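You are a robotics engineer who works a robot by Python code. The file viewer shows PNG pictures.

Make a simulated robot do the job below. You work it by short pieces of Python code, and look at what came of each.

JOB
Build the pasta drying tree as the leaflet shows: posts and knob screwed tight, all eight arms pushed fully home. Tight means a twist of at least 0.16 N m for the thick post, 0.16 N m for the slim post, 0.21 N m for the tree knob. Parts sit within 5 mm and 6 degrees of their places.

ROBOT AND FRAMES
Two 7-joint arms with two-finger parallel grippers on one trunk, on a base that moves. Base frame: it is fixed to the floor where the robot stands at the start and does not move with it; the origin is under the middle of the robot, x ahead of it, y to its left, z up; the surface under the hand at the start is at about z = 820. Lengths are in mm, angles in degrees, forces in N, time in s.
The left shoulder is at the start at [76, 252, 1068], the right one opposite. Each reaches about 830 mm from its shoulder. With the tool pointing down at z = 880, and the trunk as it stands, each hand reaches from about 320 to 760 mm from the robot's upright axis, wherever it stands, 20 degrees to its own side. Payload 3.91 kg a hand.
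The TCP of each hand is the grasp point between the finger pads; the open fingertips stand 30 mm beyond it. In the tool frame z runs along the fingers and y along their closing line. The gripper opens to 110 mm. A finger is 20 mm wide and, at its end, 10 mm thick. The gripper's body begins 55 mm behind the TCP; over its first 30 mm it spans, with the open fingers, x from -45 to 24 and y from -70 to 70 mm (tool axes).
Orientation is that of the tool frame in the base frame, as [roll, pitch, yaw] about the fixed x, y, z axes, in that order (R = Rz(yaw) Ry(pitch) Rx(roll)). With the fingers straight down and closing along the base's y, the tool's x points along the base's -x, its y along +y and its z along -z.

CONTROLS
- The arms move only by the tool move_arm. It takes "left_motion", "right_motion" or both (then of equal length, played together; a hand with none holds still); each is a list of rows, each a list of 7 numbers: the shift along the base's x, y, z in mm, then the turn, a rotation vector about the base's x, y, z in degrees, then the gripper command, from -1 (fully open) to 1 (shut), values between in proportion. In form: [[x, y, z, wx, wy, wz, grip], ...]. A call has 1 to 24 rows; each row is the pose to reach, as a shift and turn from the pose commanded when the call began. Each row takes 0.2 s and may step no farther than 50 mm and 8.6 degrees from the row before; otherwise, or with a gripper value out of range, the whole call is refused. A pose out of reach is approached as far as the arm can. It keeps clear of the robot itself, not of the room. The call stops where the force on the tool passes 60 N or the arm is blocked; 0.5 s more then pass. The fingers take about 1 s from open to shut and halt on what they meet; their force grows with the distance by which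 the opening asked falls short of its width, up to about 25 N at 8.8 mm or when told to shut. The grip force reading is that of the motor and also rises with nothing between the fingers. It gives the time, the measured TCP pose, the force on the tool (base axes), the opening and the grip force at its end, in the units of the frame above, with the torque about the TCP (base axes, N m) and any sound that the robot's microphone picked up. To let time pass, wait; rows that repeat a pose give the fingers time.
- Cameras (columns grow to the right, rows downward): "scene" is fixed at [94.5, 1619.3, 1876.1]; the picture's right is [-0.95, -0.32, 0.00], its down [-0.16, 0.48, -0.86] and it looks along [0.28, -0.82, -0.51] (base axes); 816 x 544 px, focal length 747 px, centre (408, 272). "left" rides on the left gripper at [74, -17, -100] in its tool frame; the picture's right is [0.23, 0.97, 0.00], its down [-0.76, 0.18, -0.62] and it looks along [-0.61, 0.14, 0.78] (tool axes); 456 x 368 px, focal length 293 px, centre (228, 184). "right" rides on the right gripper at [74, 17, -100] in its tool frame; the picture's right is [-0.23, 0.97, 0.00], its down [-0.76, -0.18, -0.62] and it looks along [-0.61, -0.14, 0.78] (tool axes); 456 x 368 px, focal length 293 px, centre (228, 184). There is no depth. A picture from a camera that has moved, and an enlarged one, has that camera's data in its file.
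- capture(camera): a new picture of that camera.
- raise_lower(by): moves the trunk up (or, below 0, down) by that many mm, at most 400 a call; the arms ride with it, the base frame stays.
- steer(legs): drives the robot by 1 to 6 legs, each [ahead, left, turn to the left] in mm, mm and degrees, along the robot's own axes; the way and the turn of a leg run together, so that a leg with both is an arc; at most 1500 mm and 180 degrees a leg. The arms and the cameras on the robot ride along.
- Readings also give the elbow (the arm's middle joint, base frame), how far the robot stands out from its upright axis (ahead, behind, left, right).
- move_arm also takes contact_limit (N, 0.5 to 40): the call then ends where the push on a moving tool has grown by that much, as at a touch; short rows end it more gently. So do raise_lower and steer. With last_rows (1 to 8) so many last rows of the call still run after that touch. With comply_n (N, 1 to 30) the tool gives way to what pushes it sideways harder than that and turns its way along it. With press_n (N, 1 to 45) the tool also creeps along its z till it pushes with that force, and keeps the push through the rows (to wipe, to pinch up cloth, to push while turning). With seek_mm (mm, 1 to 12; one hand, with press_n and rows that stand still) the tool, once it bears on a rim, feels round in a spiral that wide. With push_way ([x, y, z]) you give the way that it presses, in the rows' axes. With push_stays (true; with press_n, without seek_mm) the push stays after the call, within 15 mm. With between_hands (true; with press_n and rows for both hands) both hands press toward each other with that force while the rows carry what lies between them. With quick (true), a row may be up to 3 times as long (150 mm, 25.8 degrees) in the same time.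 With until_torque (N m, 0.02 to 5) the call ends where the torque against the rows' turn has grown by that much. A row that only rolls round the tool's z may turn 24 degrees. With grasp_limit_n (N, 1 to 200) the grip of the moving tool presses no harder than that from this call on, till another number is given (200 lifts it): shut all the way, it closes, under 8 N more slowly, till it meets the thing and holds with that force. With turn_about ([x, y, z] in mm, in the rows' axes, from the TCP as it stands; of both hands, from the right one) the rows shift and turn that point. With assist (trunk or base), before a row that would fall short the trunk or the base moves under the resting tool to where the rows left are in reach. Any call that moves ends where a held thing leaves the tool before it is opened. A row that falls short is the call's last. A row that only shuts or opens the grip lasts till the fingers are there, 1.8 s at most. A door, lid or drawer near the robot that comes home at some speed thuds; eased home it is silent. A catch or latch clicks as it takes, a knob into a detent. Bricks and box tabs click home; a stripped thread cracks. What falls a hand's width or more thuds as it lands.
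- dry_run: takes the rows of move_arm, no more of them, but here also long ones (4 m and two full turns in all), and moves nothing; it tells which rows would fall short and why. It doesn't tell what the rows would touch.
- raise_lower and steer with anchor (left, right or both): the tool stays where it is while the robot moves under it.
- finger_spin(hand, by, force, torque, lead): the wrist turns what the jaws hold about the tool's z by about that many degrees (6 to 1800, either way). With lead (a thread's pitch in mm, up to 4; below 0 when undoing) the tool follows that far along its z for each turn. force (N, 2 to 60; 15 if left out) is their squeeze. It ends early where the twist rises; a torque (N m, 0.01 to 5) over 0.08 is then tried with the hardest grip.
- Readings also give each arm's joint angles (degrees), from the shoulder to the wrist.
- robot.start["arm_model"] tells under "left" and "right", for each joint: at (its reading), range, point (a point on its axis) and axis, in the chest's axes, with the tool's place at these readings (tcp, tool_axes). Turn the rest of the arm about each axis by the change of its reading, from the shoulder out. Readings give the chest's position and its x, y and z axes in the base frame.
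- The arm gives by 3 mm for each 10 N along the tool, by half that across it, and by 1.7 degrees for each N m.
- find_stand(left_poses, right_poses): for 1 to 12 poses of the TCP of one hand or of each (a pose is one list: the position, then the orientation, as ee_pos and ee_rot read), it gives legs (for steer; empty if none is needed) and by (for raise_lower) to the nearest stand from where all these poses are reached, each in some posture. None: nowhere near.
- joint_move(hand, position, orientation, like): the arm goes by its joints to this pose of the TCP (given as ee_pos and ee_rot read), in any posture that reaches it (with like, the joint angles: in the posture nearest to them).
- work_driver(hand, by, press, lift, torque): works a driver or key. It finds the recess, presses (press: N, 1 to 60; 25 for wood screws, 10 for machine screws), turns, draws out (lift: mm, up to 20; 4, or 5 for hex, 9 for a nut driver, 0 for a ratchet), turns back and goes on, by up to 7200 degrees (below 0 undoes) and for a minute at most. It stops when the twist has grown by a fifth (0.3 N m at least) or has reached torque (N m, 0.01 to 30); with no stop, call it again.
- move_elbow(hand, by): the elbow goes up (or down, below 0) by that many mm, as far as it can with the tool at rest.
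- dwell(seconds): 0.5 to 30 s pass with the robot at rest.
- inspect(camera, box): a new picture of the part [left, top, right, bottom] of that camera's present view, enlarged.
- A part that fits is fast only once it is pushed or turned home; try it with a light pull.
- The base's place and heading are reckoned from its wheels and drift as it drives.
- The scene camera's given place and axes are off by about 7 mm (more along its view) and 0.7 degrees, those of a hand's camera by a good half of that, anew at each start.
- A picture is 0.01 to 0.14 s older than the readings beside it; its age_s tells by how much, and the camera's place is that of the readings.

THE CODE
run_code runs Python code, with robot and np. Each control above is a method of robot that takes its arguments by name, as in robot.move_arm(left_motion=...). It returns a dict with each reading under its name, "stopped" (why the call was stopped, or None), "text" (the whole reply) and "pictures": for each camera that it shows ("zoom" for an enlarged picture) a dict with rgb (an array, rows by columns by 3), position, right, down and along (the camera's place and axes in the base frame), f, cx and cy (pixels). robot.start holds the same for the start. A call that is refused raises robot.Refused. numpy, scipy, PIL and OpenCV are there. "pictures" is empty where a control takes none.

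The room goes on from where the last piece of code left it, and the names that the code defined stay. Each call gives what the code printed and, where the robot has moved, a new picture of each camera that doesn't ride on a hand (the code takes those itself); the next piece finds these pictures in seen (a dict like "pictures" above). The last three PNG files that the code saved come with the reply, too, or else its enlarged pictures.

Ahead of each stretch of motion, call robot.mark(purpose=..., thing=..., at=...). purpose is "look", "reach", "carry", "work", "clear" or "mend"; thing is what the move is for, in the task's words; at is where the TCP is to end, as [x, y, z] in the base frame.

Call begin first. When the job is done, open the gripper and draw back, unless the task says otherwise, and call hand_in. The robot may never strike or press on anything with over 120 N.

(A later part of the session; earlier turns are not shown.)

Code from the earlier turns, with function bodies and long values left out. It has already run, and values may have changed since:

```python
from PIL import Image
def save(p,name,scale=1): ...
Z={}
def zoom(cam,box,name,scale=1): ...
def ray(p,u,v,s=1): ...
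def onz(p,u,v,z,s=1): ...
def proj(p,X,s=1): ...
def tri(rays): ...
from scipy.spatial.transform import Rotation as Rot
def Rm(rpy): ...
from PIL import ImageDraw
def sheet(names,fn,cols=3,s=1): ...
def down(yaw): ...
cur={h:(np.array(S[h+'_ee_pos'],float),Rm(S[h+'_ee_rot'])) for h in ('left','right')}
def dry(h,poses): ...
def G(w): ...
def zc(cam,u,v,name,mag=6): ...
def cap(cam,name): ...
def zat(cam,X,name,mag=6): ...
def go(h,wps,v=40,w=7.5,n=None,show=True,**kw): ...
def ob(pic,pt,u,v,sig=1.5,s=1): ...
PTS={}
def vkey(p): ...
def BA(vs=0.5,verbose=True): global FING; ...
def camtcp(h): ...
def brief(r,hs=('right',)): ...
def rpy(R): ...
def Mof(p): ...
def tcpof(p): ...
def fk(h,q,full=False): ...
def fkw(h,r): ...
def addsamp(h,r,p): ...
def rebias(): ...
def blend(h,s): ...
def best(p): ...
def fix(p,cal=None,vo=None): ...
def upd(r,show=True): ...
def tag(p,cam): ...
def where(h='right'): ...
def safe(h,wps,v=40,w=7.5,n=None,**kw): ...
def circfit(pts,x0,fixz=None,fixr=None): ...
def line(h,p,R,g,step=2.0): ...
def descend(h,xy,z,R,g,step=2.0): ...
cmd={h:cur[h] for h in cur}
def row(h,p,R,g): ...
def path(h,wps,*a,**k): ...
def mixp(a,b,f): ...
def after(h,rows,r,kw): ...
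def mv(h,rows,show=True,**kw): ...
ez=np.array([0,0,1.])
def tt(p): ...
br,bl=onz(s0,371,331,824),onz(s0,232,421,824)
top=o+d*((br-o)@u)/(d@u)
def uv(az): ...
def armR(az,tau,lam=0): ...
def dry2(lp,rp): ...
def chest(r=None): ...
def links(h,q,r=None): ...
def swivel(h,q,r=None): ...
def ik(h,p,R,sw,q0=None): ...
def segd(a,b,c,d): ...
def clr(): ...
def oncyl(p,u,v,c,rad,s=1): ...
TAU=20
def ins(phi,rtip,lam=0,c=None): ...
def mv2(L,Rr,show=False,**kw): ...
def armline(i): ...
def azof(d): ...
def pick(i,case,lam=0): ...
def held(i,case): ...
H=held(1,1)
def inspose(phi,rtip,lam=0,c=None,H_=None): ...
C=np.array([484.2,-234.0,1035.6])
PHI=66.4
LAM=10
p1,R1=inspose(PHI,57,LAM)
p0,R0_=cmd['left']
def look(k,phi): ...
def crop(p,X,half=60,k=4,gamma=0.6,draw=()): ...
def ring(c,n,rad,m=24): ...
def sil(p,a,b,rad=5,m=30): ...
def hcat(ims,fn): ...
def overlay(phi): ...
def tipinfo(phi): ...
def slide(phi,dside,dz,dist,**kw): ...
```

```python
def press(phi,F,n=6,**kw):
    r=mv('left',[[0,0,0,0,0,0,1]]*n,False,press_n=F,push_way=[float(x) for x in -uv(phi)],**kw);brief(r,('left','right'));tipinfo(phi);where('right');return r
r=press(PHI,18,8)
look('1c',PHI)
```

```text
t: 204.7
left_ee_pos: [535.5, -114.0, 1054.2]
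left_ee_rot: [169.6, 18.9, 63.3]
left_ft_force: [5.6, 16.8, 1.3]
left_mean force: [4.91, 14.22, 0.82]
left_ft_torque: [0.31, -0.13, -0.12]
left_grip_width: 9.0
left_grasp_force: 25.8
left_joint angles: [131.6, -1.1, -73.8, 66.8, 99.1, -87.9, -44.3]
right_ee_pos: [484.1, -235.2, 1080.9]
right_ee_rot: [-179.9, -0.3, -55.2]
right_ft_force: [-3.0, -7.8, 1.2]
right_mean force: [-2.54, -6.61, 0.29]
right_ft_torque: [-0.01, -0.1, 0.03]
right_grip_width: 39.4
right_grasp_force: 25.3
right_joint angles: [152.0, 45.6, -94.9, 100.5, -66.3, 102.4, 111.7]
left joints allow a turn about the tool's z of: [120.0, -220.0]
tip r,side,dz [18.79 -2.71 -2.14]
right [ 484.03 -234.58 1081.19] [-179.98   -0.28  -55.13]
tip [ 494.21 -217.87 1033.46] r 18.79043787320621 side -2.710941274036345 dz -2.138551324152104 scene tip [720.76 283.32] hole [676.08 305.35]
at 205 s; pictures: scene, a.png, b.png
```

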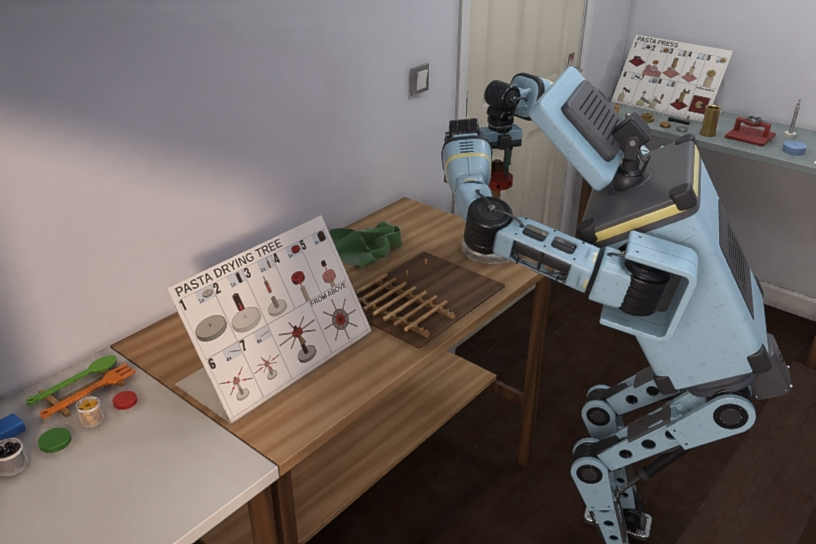

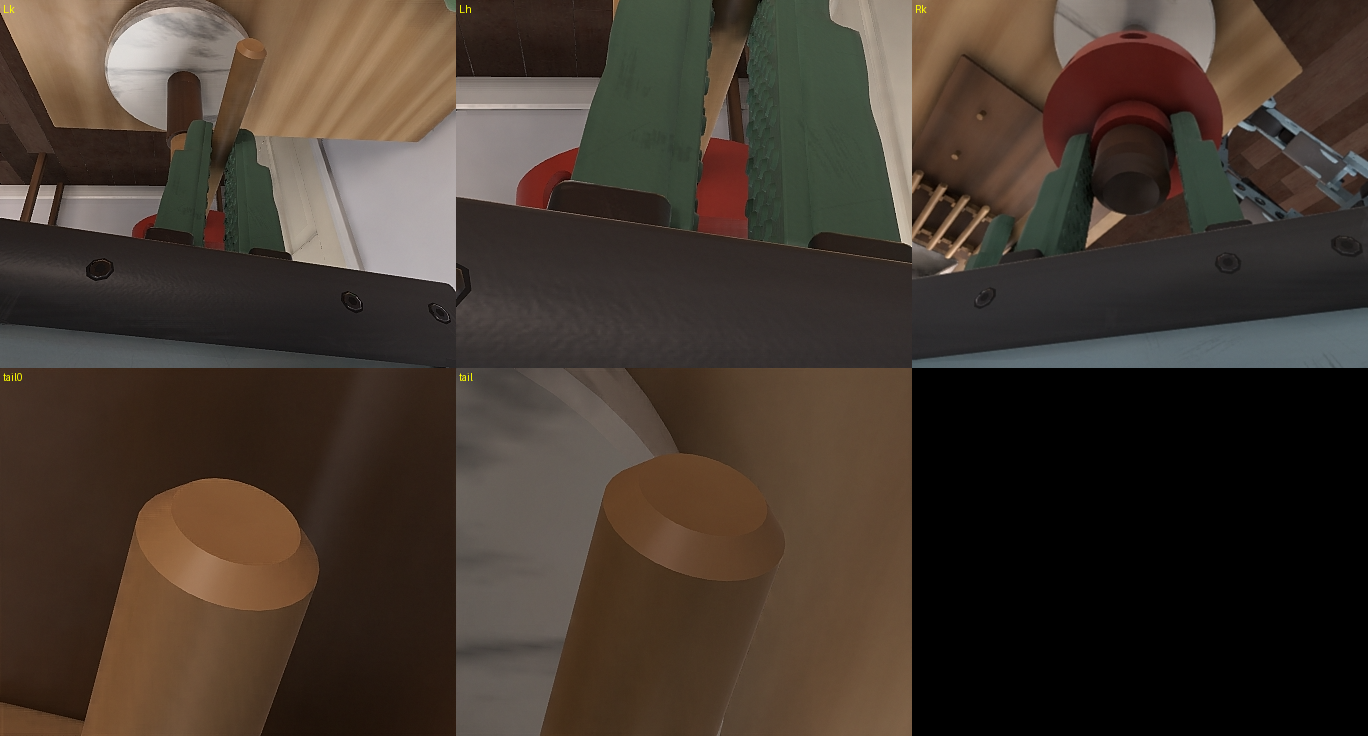

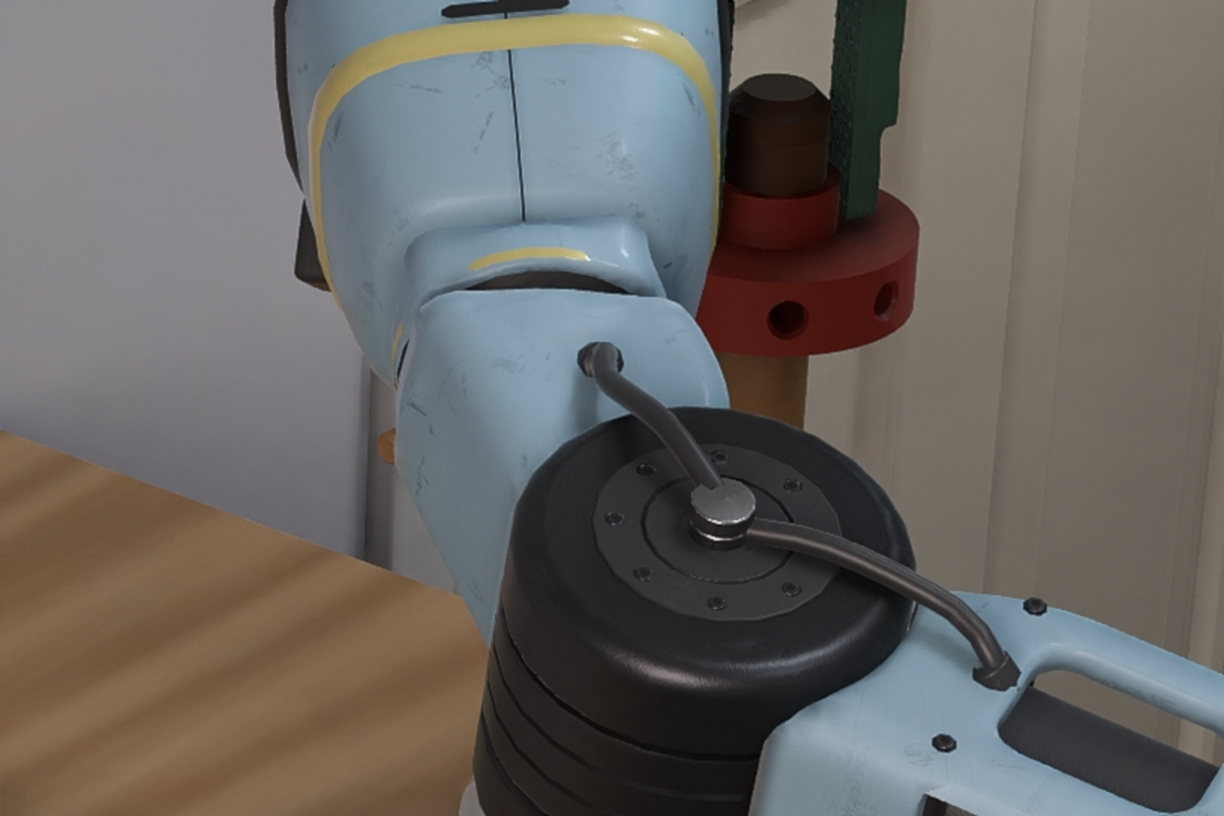

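```python
import cv2
p=zc('scene',341,320,'leaf');f=fix(p)
nrm=np.cross(bl-br,top-br);nrm/=np.linalg.norm(nrm);e1=(br-bl)/np.linalg.norm(br-bl);e2=np.cross(nrm,e1);e2*=-np.sign(e2[2])
o,d=ray(fix(Z['S0']),340.5,320);c0=o+d*((br-o)@nrm)/(d@nrm)
g=(np.arange(1000)-499.5)*0.12;X=c0+g[None,:,None]*e1+g[:,None,None]*e2;m=(proj(f,X)-0.5).astype(np.float32)
im=cv2.remap(p['rgb'],m[...,0],m[...,1],cv2.INTER_CUBIC);Image.fromarray(im).save('a.png')
a=im.astype(float);red=(a[...,0]>1.7*a[...,1])&(a[...,0]>70)
cs,_=cv2.findContours(red.astype(np.uint8),cv2.RETR_EXTERNAL,cv2.CHAIN_APPROX_NONE);print(cv2.fitEllipse(max(cs,key=len)))
```

```text
((506.3039855957031, 488.03155517578125), (211.8920440673828, 215.2023468017578), 142.58509826660156)
at 205 s; pictures: a.png
```

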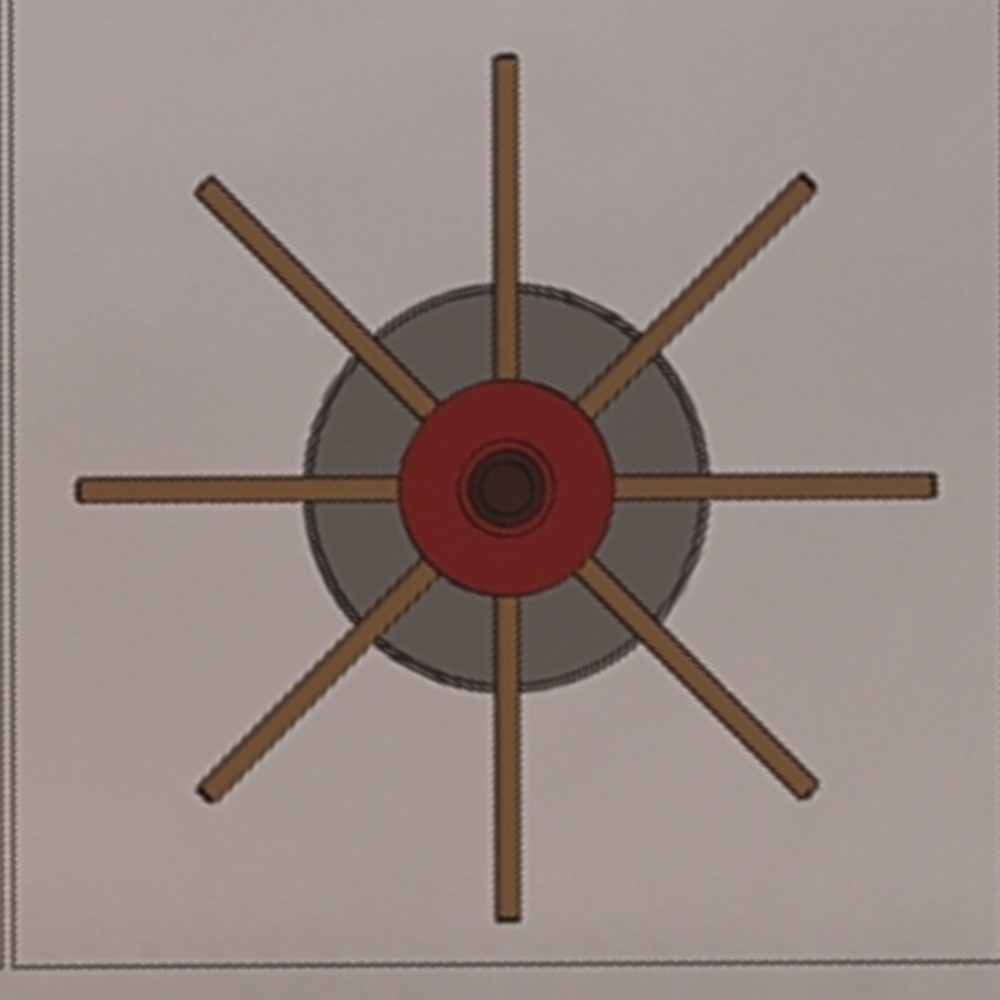

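```python
def pull(phi,F=3,n=4):
    r=mv('left',[[0,0,0,0,0,0,1]]*n,False,press_n=F,push_way=[float(x) for x in uv(phi)]);brief(r,('left','right'));tipinfo(phi);where('right');return r
r=pull(PHI)
```

```text
t: 206.0
left_ee_pos: [536.9, -107.1, 1052.7]
left_ee_rot: [169.5, 19.6, 62.8]
left_ft_force: [-0.8, -0.5, -1.1]
left_mean force: [1.34, 2.89, -0.97]
left_ft_torque: [0.11, -0.03, 0.0]
left_grip_width: 9.0
left_grasp_force: 24.7
left_joint angles: [130.9, 0.5, -73.2, 67.9, 99.3, -87.9, -45.1]
right_ee_pos: [484.6, -233.7, 1080.1]
right_ee_rot: [179.8, -0.1, -55.0]
right_ft_force: [-0.4, -0.3, 0.2]
right_mean force: [-0.82, -1.29, 0.24]
right_ft_torque: [-0.11, 0.03, -0.05]
right_grip_width: 39.4
right_grasp_force: 24.7
right_joint angles: [151.9, 45.2, -94.9, 100.3, -66.1, 102.4, 111.9]
left joints allow a turn about the tool's z of: [120.0, -220.0]
tip r,side,dz [26.47 -0.61 -1.54]
right [ 484.47 -232.97 1080.41] [179.84  -0.11 -55.12]
at 206 s; pictures: scene
```

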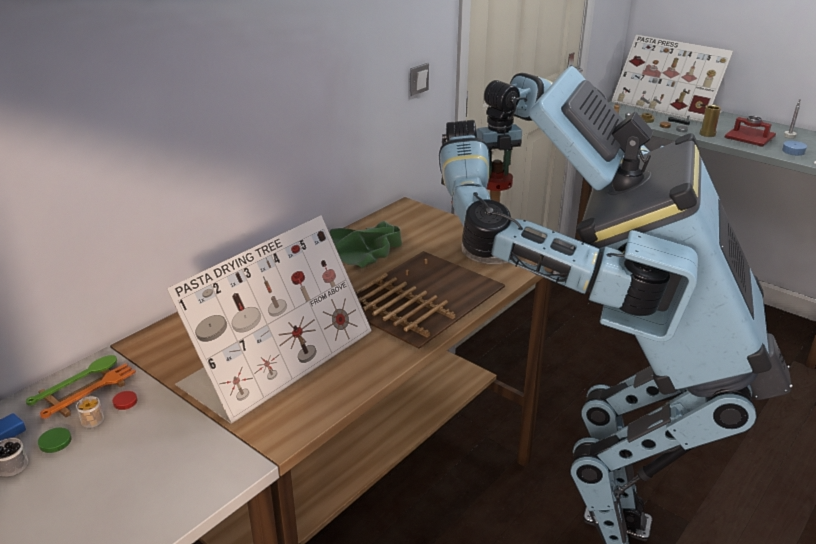

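```python
zc('left',250,55,'tailp')
rows=[[*map(float,-uv(PHI)*s+ez*0.7),0,0,0,1] for s in (1,2,3,4,4,4,4)]
r=mv('left',rows,False,contact_limit=4);brief(r,('left',));tipinfo(PHI);print(r['right_mean force'])
r=press(PHI,30,10)
look('1d',PHI);sheet(['tail0','tailp','tail','Lk','Rk'],'a.png')
```

```text
t: 207.5
left_ee_pos: [536.5, -109.2, 1052.8]
left_ee_rot: [169.4, 19.6, 62.8]
left_ft_force: [-0.6, 0.9, -1.4]
left_mean force: [0.01, 0.44, -0.59]
left_ft_torque: [0.08, -0.02, -0.01]
left_grip_width: 9.0
left_grasp_force: 24.6
left_joint angles: [130.9, -0.1, -73.2, 67.6, 99.1, -87.8, -44.9]
left joints allow a turn about the tool's z of: [120.0, -220.0]
tip r,side,dz [22.48 -1.31 -1.37]
[-0.22, -0.34, 0.08]
t: 210.0
left_ee_pos: [527.6, -131.6, 1054.0]
left_ee_rot: [169.6, 18.9, 63.4]
left_ft_force: [7.0, 17.4, -0.2]
left_mean force: [5.82, 15.08, -0.41]
left_ft_torque: [0.35, -0.15, -0.09]
left_grip_width: 9.1
left_grasp_force: 25.3
left_joint angles: [131.6, -3.8, -73.3, 65.3, 98.1, -88.0, -43.1]
right_ee_pos: [483.3, -234.8, 1079.7]
right_ee_rot: [179.9, -0.3, -55.2]
right_ft_force: [-3.9, -9.7, 0.7]
right_mean force: [-3.51, -8.01, 1.05]
right_ft_torque: [-0.01, -0.05, 0.02]
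right_grip_width: 39.4
right_grasp_force: 25.1
right_joint angles: [152.0, 45.6, -94.9, 100.5, -66.3, 102.6, 111.8]
left joints allow a turn about the tool's z of: [130.0, -220.0]
tip r,side,dz [-1.11 -2.45 -1.56]
right [ 483.13 -235.16 1081.08] [179.88  -0.33 -55.2 ]
tip [ 486.   -236.   1034.04] r -1.1093051205559954 side -2.4488539805867595 dz -1.556129456169856 scene tip [761.26 262.04] hole [676.08 305.35]
at 210 s; pictures: scene, b.png, a.png
```

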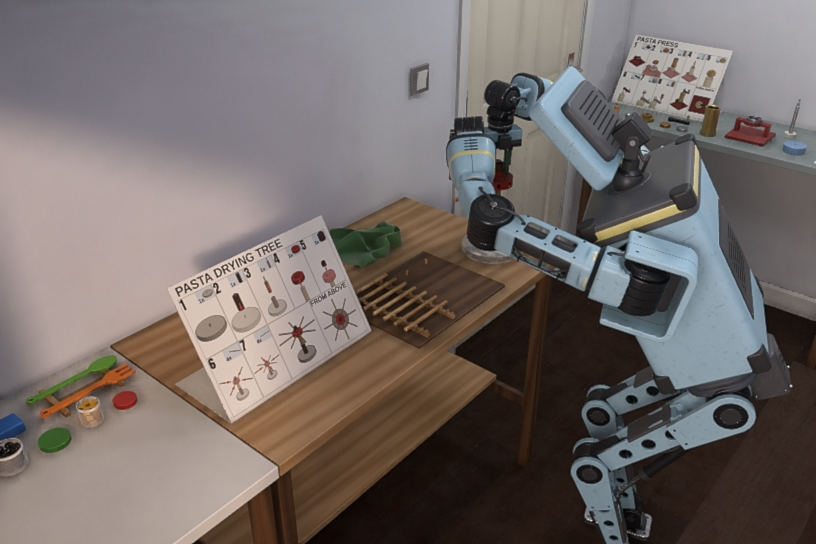

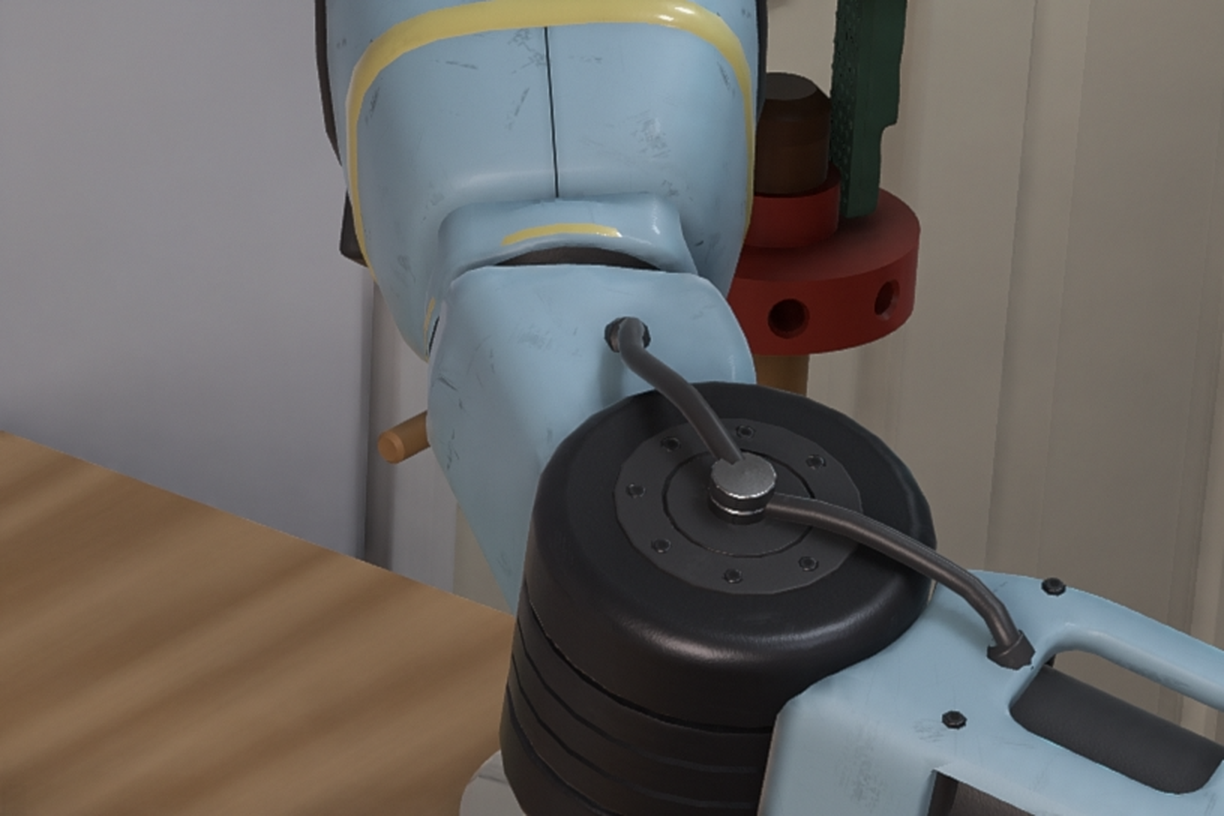

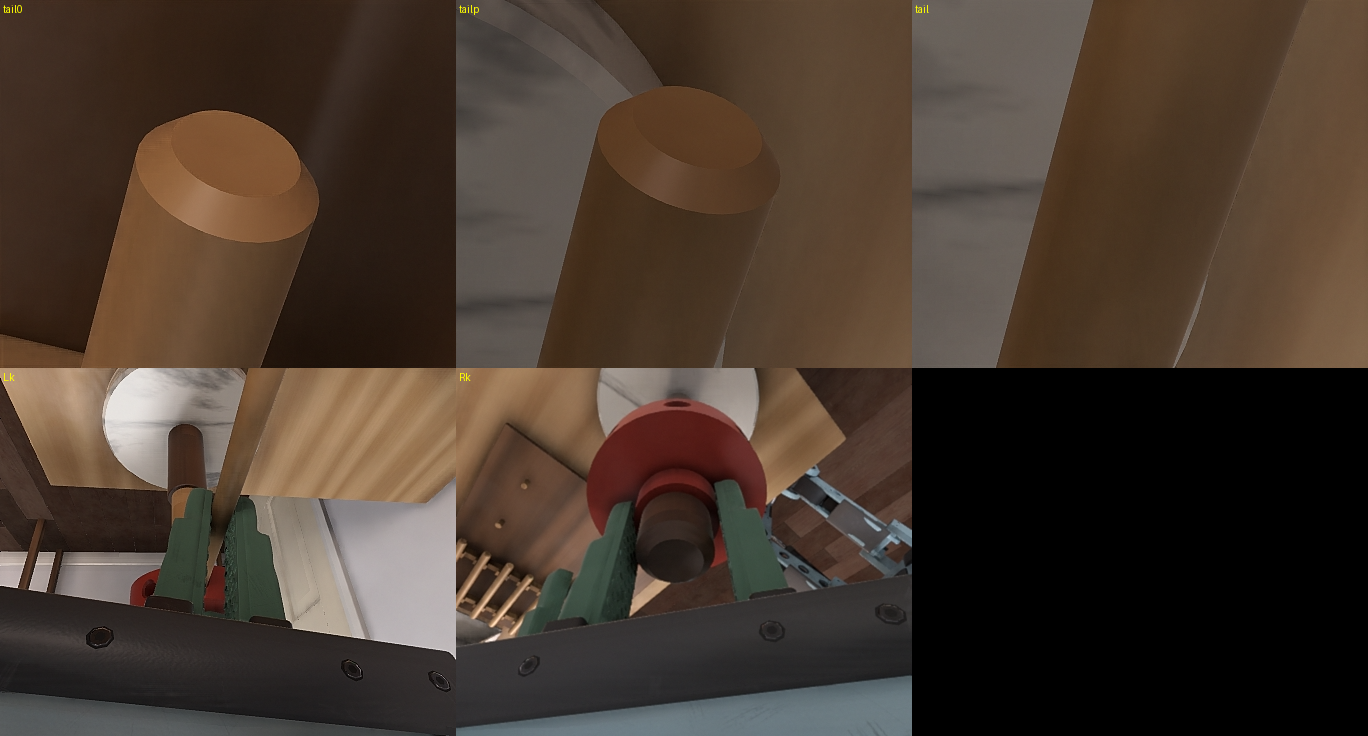

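```python
p=Z['Sk1d'];f=fix(p)
kn=onz(f,791,86,1091.3,1.5);print('knob',kn,'before',onz(fix(Z['Sk1a']),778,90,1091.1,1.5))
C2=C+np.array([-0.6,-1.5,0.3]);u=uv(PHI)
dr=[(ring(C2+uv(PHI+45)*44.6,uv(PHI+45),6.2),(0,255,255)),(ring(C2+uv(PHI+90)*44.6,uv(PHI+90),6.2),(0,255,255)),(ring(C2+u*180,u,3.5),(0,255,0)),(ring(C2+u*184,u,3.5),(255,0,0))]
hcat([crop(p,C2+u*178,45,7,draw=dr),crop(p,C2+uv(PHI+68)*42,55,6,draw=dr)],'b.png')
p=zat('right',C+u*80,'Rz',2.5)
crop(p,C+u*80,200,2,0.8,[(sil(p,C2+u*45,C2+u*180),(0,255,0)),(ring(C2+[0,0,12],ez,44.6,60),(0,255,255))]).save('c.png')
```

```text
knob [ 481.11 -238.59 1091.3 ] before [ 484.18 -234.75 1091.1 ]
at 210 s; pictures: b.png, c.png
```

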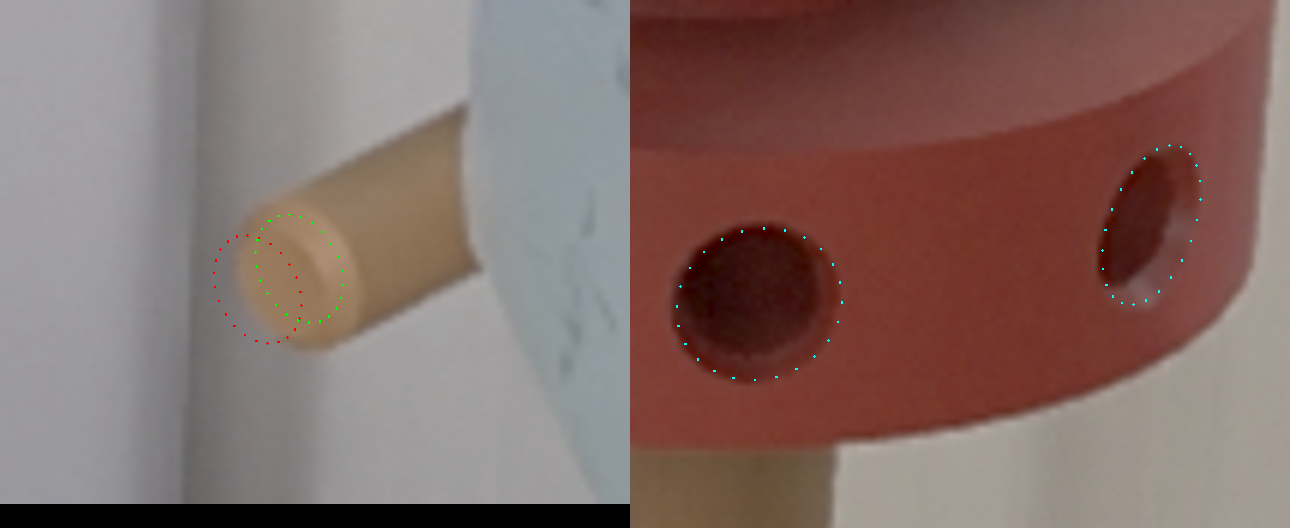

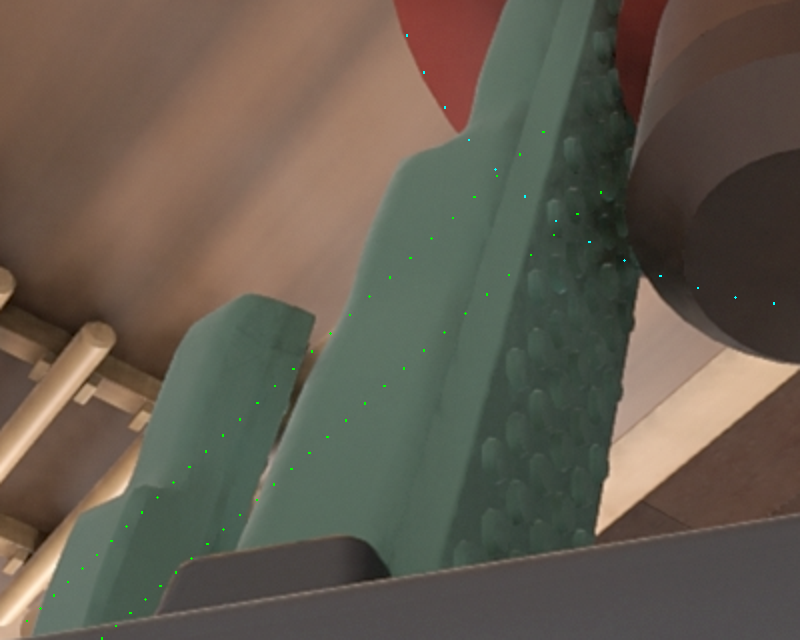

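```python
H['tip']=H['tip']-H['ax']*20.3
def step(phi,s,still=2,**kw):
    rows=[[*map(float,uv(phi)*s),0,0,0,1]]*(1+still)
    r=mv('left',rows,False,**kw);o=tipinfo(phi);F=np.array(r.get('left_mean force',r['left_ft_force']));Fr=np.array(r.get('right_mean force',r['right_ft_force']))
    print('  F axial,side,z',round(F@uv(phi),1),round(F@uv(phi+90),1),F[2],'right',round(Fr@uv(phi),1),r['stopped'],[l for l in r['text'].split('\n') if 'sound' in l or 'hear' in l]);return F@uv(phi)
F=step(PHI,5.0,3)
F=step(PHI,float(max(F,0)*0.28+1.2),3)
```

```text
tip r,side,dz [19.61 -1.53 -1.68]
  F axial,side,z 11.0 0.8 -1.85 right -4.8 None []
tip r,side,dz [20.65 -1.39 -1.36]
  F axial,side,z 4.2 0.2 -1.37 right -2.2 None []
at 212 s; pictures: scene
```

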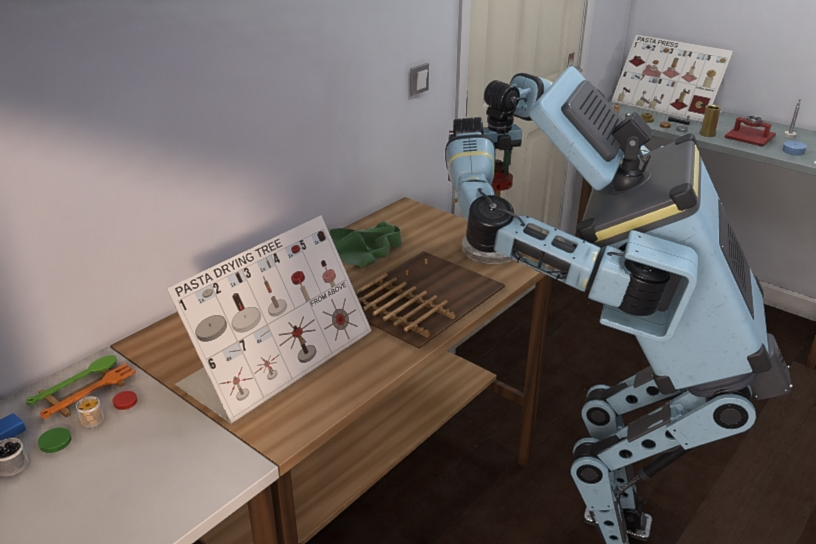

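```python
F=step(PHI,4.7,3)
zat('scene',C+uv(PHI)*55,'Sk');u=uv(PHI)
dr=[(ring(C+uv(PHI+45)*44.6,uv(PHI+45),6.2),(0,255,255)),(ring(C+uv(PHI+90)*44.6,uv(PHI+90),6.2),(0,255,255)),(ring(C+u*180,u,3.5),(0,255,0)),(ring(C+u*184,u,3.5),(255,0,0))]
hcat([crop(Z['Sk'],C+u*178,45,7,draw=dr),crop(Z['Sk'],C+uv(PHI+68)*42,55,6,draw=dr)],'b.png')
```

```text
tip r,side,dz [23.44 -1.94 -1.08]
  F axial,side,z -0.3 -0.1 -1.1 right -0.0 None []
at 213 s; pictures: scene, b.png
```

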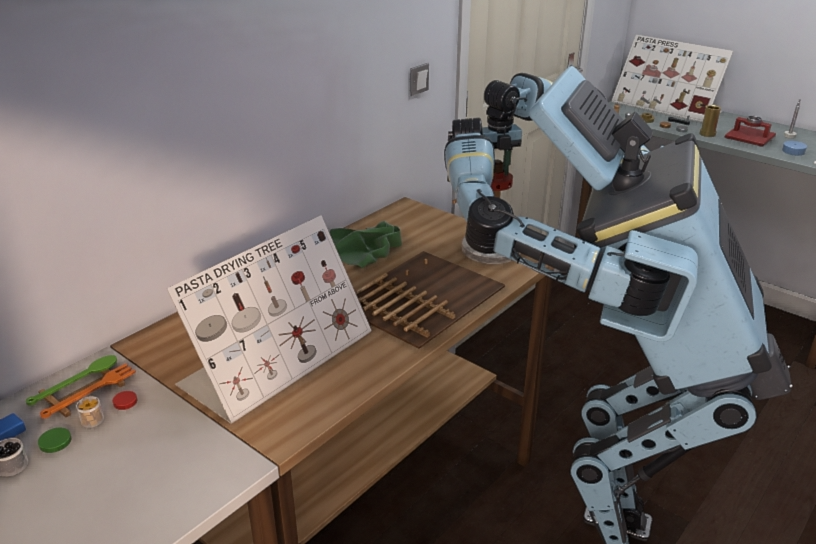

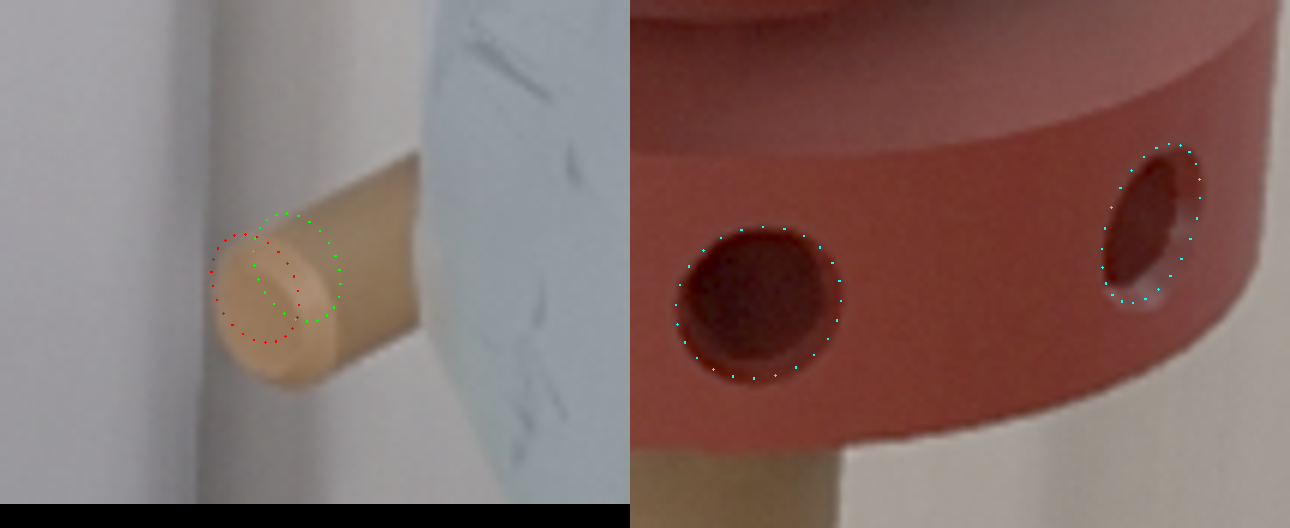

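```python
robot.mark(purpose='work',thing='first arm',at=[float(x) for x in cur['left'][0]-uv(PHI)*3])
F=step(PHI,-8,2)
def release(phi):
    t,R=cur['left'];robot.mark(purpose='clear',thing='arm',at=[float(x) for x in t+uv(phi)*12+ez*40])
    rows=[[0,0,0,0,0,0,G(26)],[*map(float,uv(phi)*4+ez*16),0,0,0,G(26)],[*map(float,uv(phi)*16+ez*40),0,0,0,G(26)]]
    r=mv('left',rows,False);cmd['left']=cur['left'];where('left');return r
r=release(PHI)
cap('left','L4');zat('left',C+uv(PHI)*181,'L4tail');zat('scene',C+uv(PHI)*55,'Sk')
sheet(['L4','L4tail'],'a.png',2,1.5);save(Z['Sk'],'b.png',1.5)
```

```text
tip r,side,dz [20.51 -1.92 -0.9 ]
  F axial,side,z 8.0 1.8 -0.58 right -4.0 None []
left [ 530.81 -120.59 1092.88] [169.24  19.6   62.82]
at 215 s; pictures: scene, a.png, b.png
```

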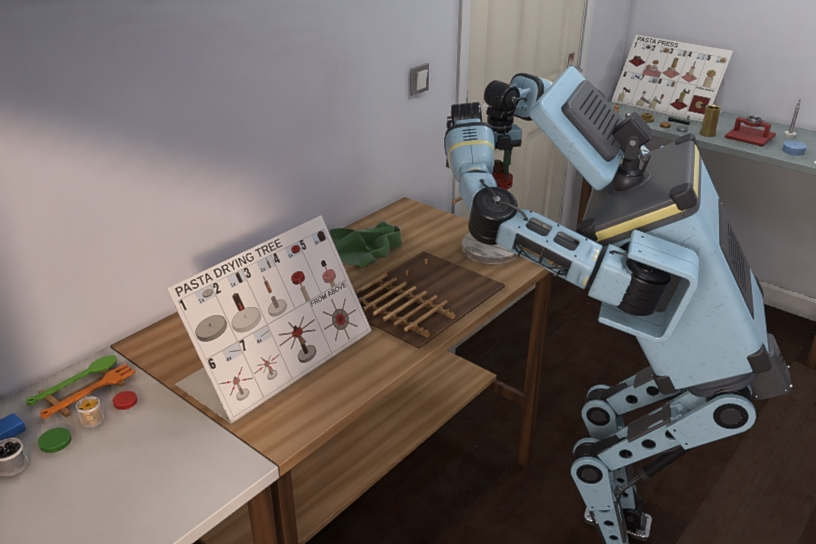

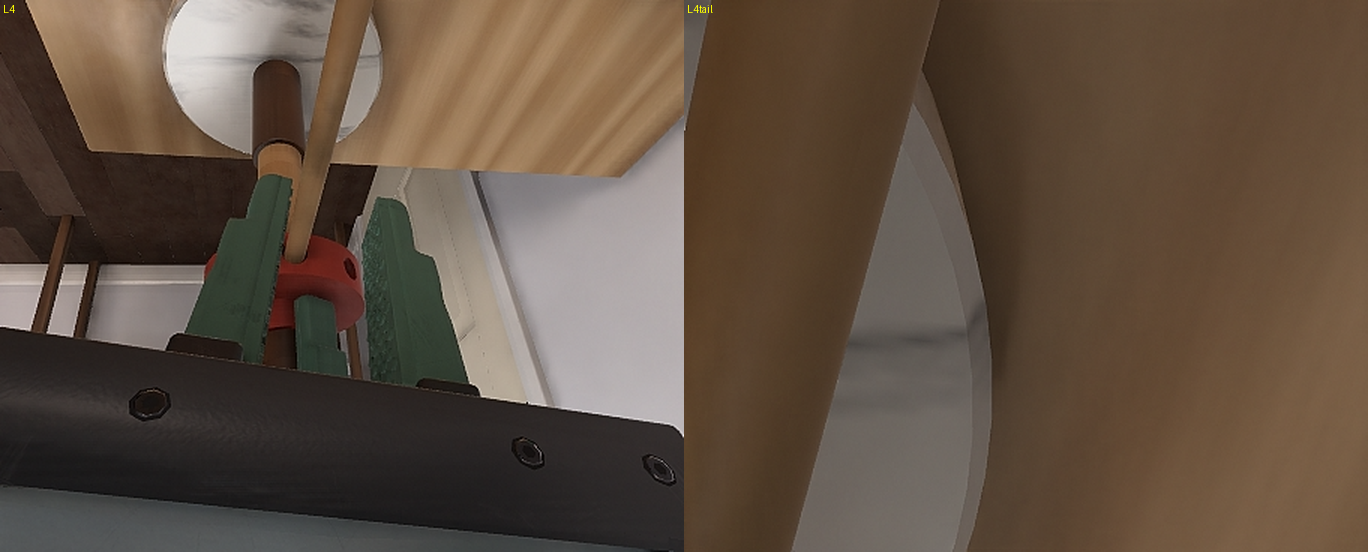

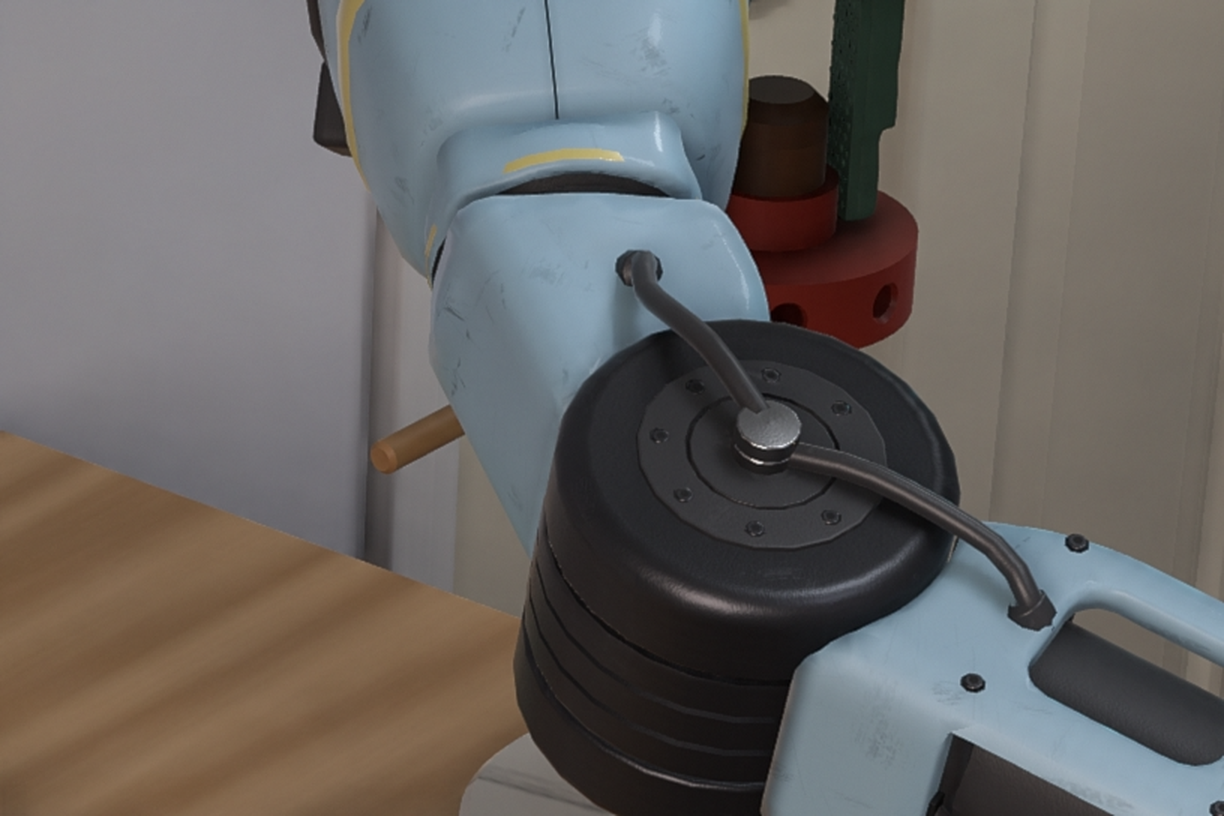

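```python
zat('left',C+uv(PHI+20)*45,'L4hub',5)
BA(0.5,False);print(PTS['B2'],PTS['A2'],PTS['Tknob'])
zc('right',222,150,'grip0',3)
RH=(cur['right'][0].copy(),cur['right'][1].copy())
p,R=pick(2,1);p0,R0_=cmd['left']
robot.mark(purpose='reach',thing='second arm (right hand lifts the tree to turn it)',at=[float(x) for x in p])
L=path('left',[(p0+uv(PHI+15)*110+[0,0,-5],R0_,G(24)),(p+[-3,-25,95],R,G(24)),(p+[0,0,45],R,G(24))],v=40)
n=len(L);Rr=[[0,0,z,0,0,0,1] for z in [0]*(n-6)+[2.5,5,7,8,8,8]]
r=mv2(L,Rr)
zc('right',222,150,'grip1',3);cap('left','L5');sheet(['grip0','grip1','L5','L4hub'],'a.png',2,1.3)
p=zat('scene',C+[0,0,-90],'Sk',4.5);save(p,'b.png',1.5)
```

```text
[575.92 254.43 842.82] [519.37 105.05 842.95] [ 483.89 -234.36 1091.12]
t: 217.6
left_ee_pos: [561.1, 210.4, 906.9]
left_ee_rot: [-180.0, 19.9, 69.1]
left_ft_force: [0.6, -0.4, 0.5]
left_ft_torque: [-0.03, 0.01, -0.02]
left_grip_width: 25.7
left_grasp_force: 0.1
left_joint angles: [112.4, 41.9, -72.4, 86.2, 100.6, -93.0, -66.2]
right_ee_pos: [485.4, -234.8, 1084.7]
right_ee_rot: [179.9, 0.2, -55.1]
right_ft_force: [-1.8, -0.7, -12.4]
right_ft_torque: [-0.02, 0.03, -0.04]
right_grip_width: 39.4
right_grasp_force: 24.6
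right_joint angles: [152.1, 45.1, -94.7, 99.9, -65.9, 102.8, 111.8]
left joints allow a turn about the tool's z of: [100.0, -240.0]
right joints allow a turn about the tool's z of: [60.0, -280.0]
left [561.01 209.71 907.08] [-179.93   19.86   69.15]
right [ 484.93 -234.05 1084.79] [179.89   0.05 -55.14]
at 218 s; pictures: scene, a.png, b.png
```

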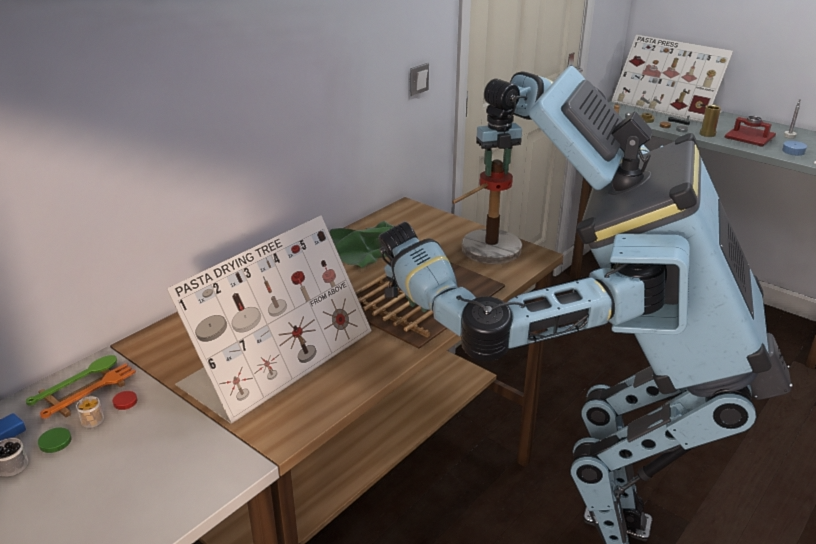

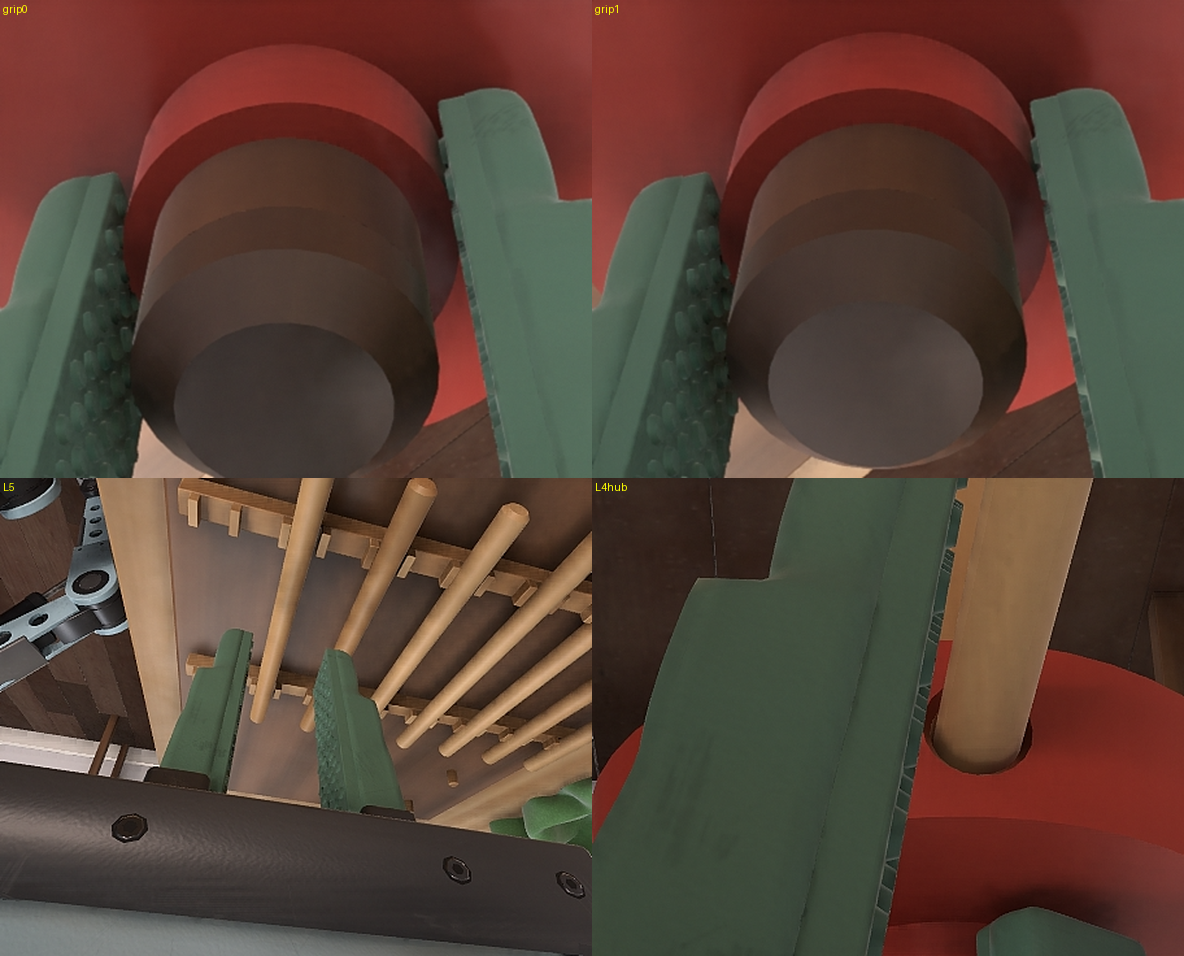

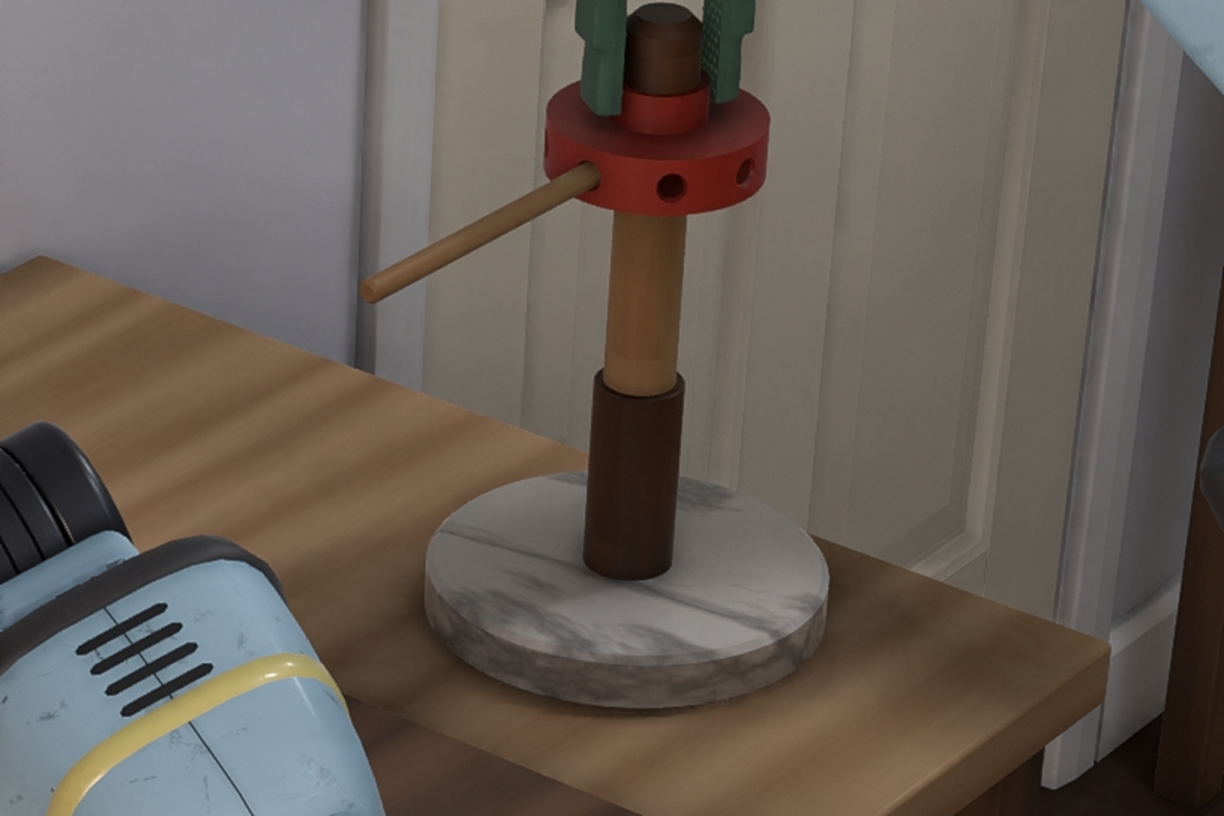

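```python
robot.mark(purpose='work',thing='hub (turn the next hole toward the left hand)',at=[484.5,-234,1084.5])
r=mv('right',[[0,0,-4,0,0,0,1]]*2,False);print(r['right_ft_force'],r['right_ft_torque'])
zc('right',222,40,'side0',2.5)
rows=[[0,0,0,0,0,a,1] for a in (0.4,0.8,1.2,1.6,2.0,2.5,3,4,5)]
r=mv('right',rows,False,until_torque=0.1);brief(r);where()
zc('right',222,40,'side1',2.5);sheet(['side0','side1'],'a.png',2,1.5)
p=zat('scene',C+[0,0,-90],'Sk',4.5);save(p,'b.png',1.5)
```

```text
[-0.7, -0.9, -3.0] [-0.02, 0.09, -0.03]
t: 219.0
right_ee_pos: [484.9, -234.6, 1084.7]
right_ee_rot: [-180.0, -0.2, -54.8]
right_ft_force: [-0.7, -0.6, 0.1]
right_ft_torque: [0.02, 0.01, 0.09]
right_grip_width: 39.4
right_grasp_force: 24.4
right_joint angles: [152.0, 45.1, -94.5, 100.0, -66.0, 102.8, 111.5]
right joints allow a turn about the tool's z of: [60.0, -280.0]
stopped in row 3 (right hand): the torque grew by the amount asked; the commanded pose is now the measured one
right [ 484.13 -234.13 1085.26] [-179.98   -0.16  -54.81]
at 219 s; pictures: scene, a.png, b.png
```

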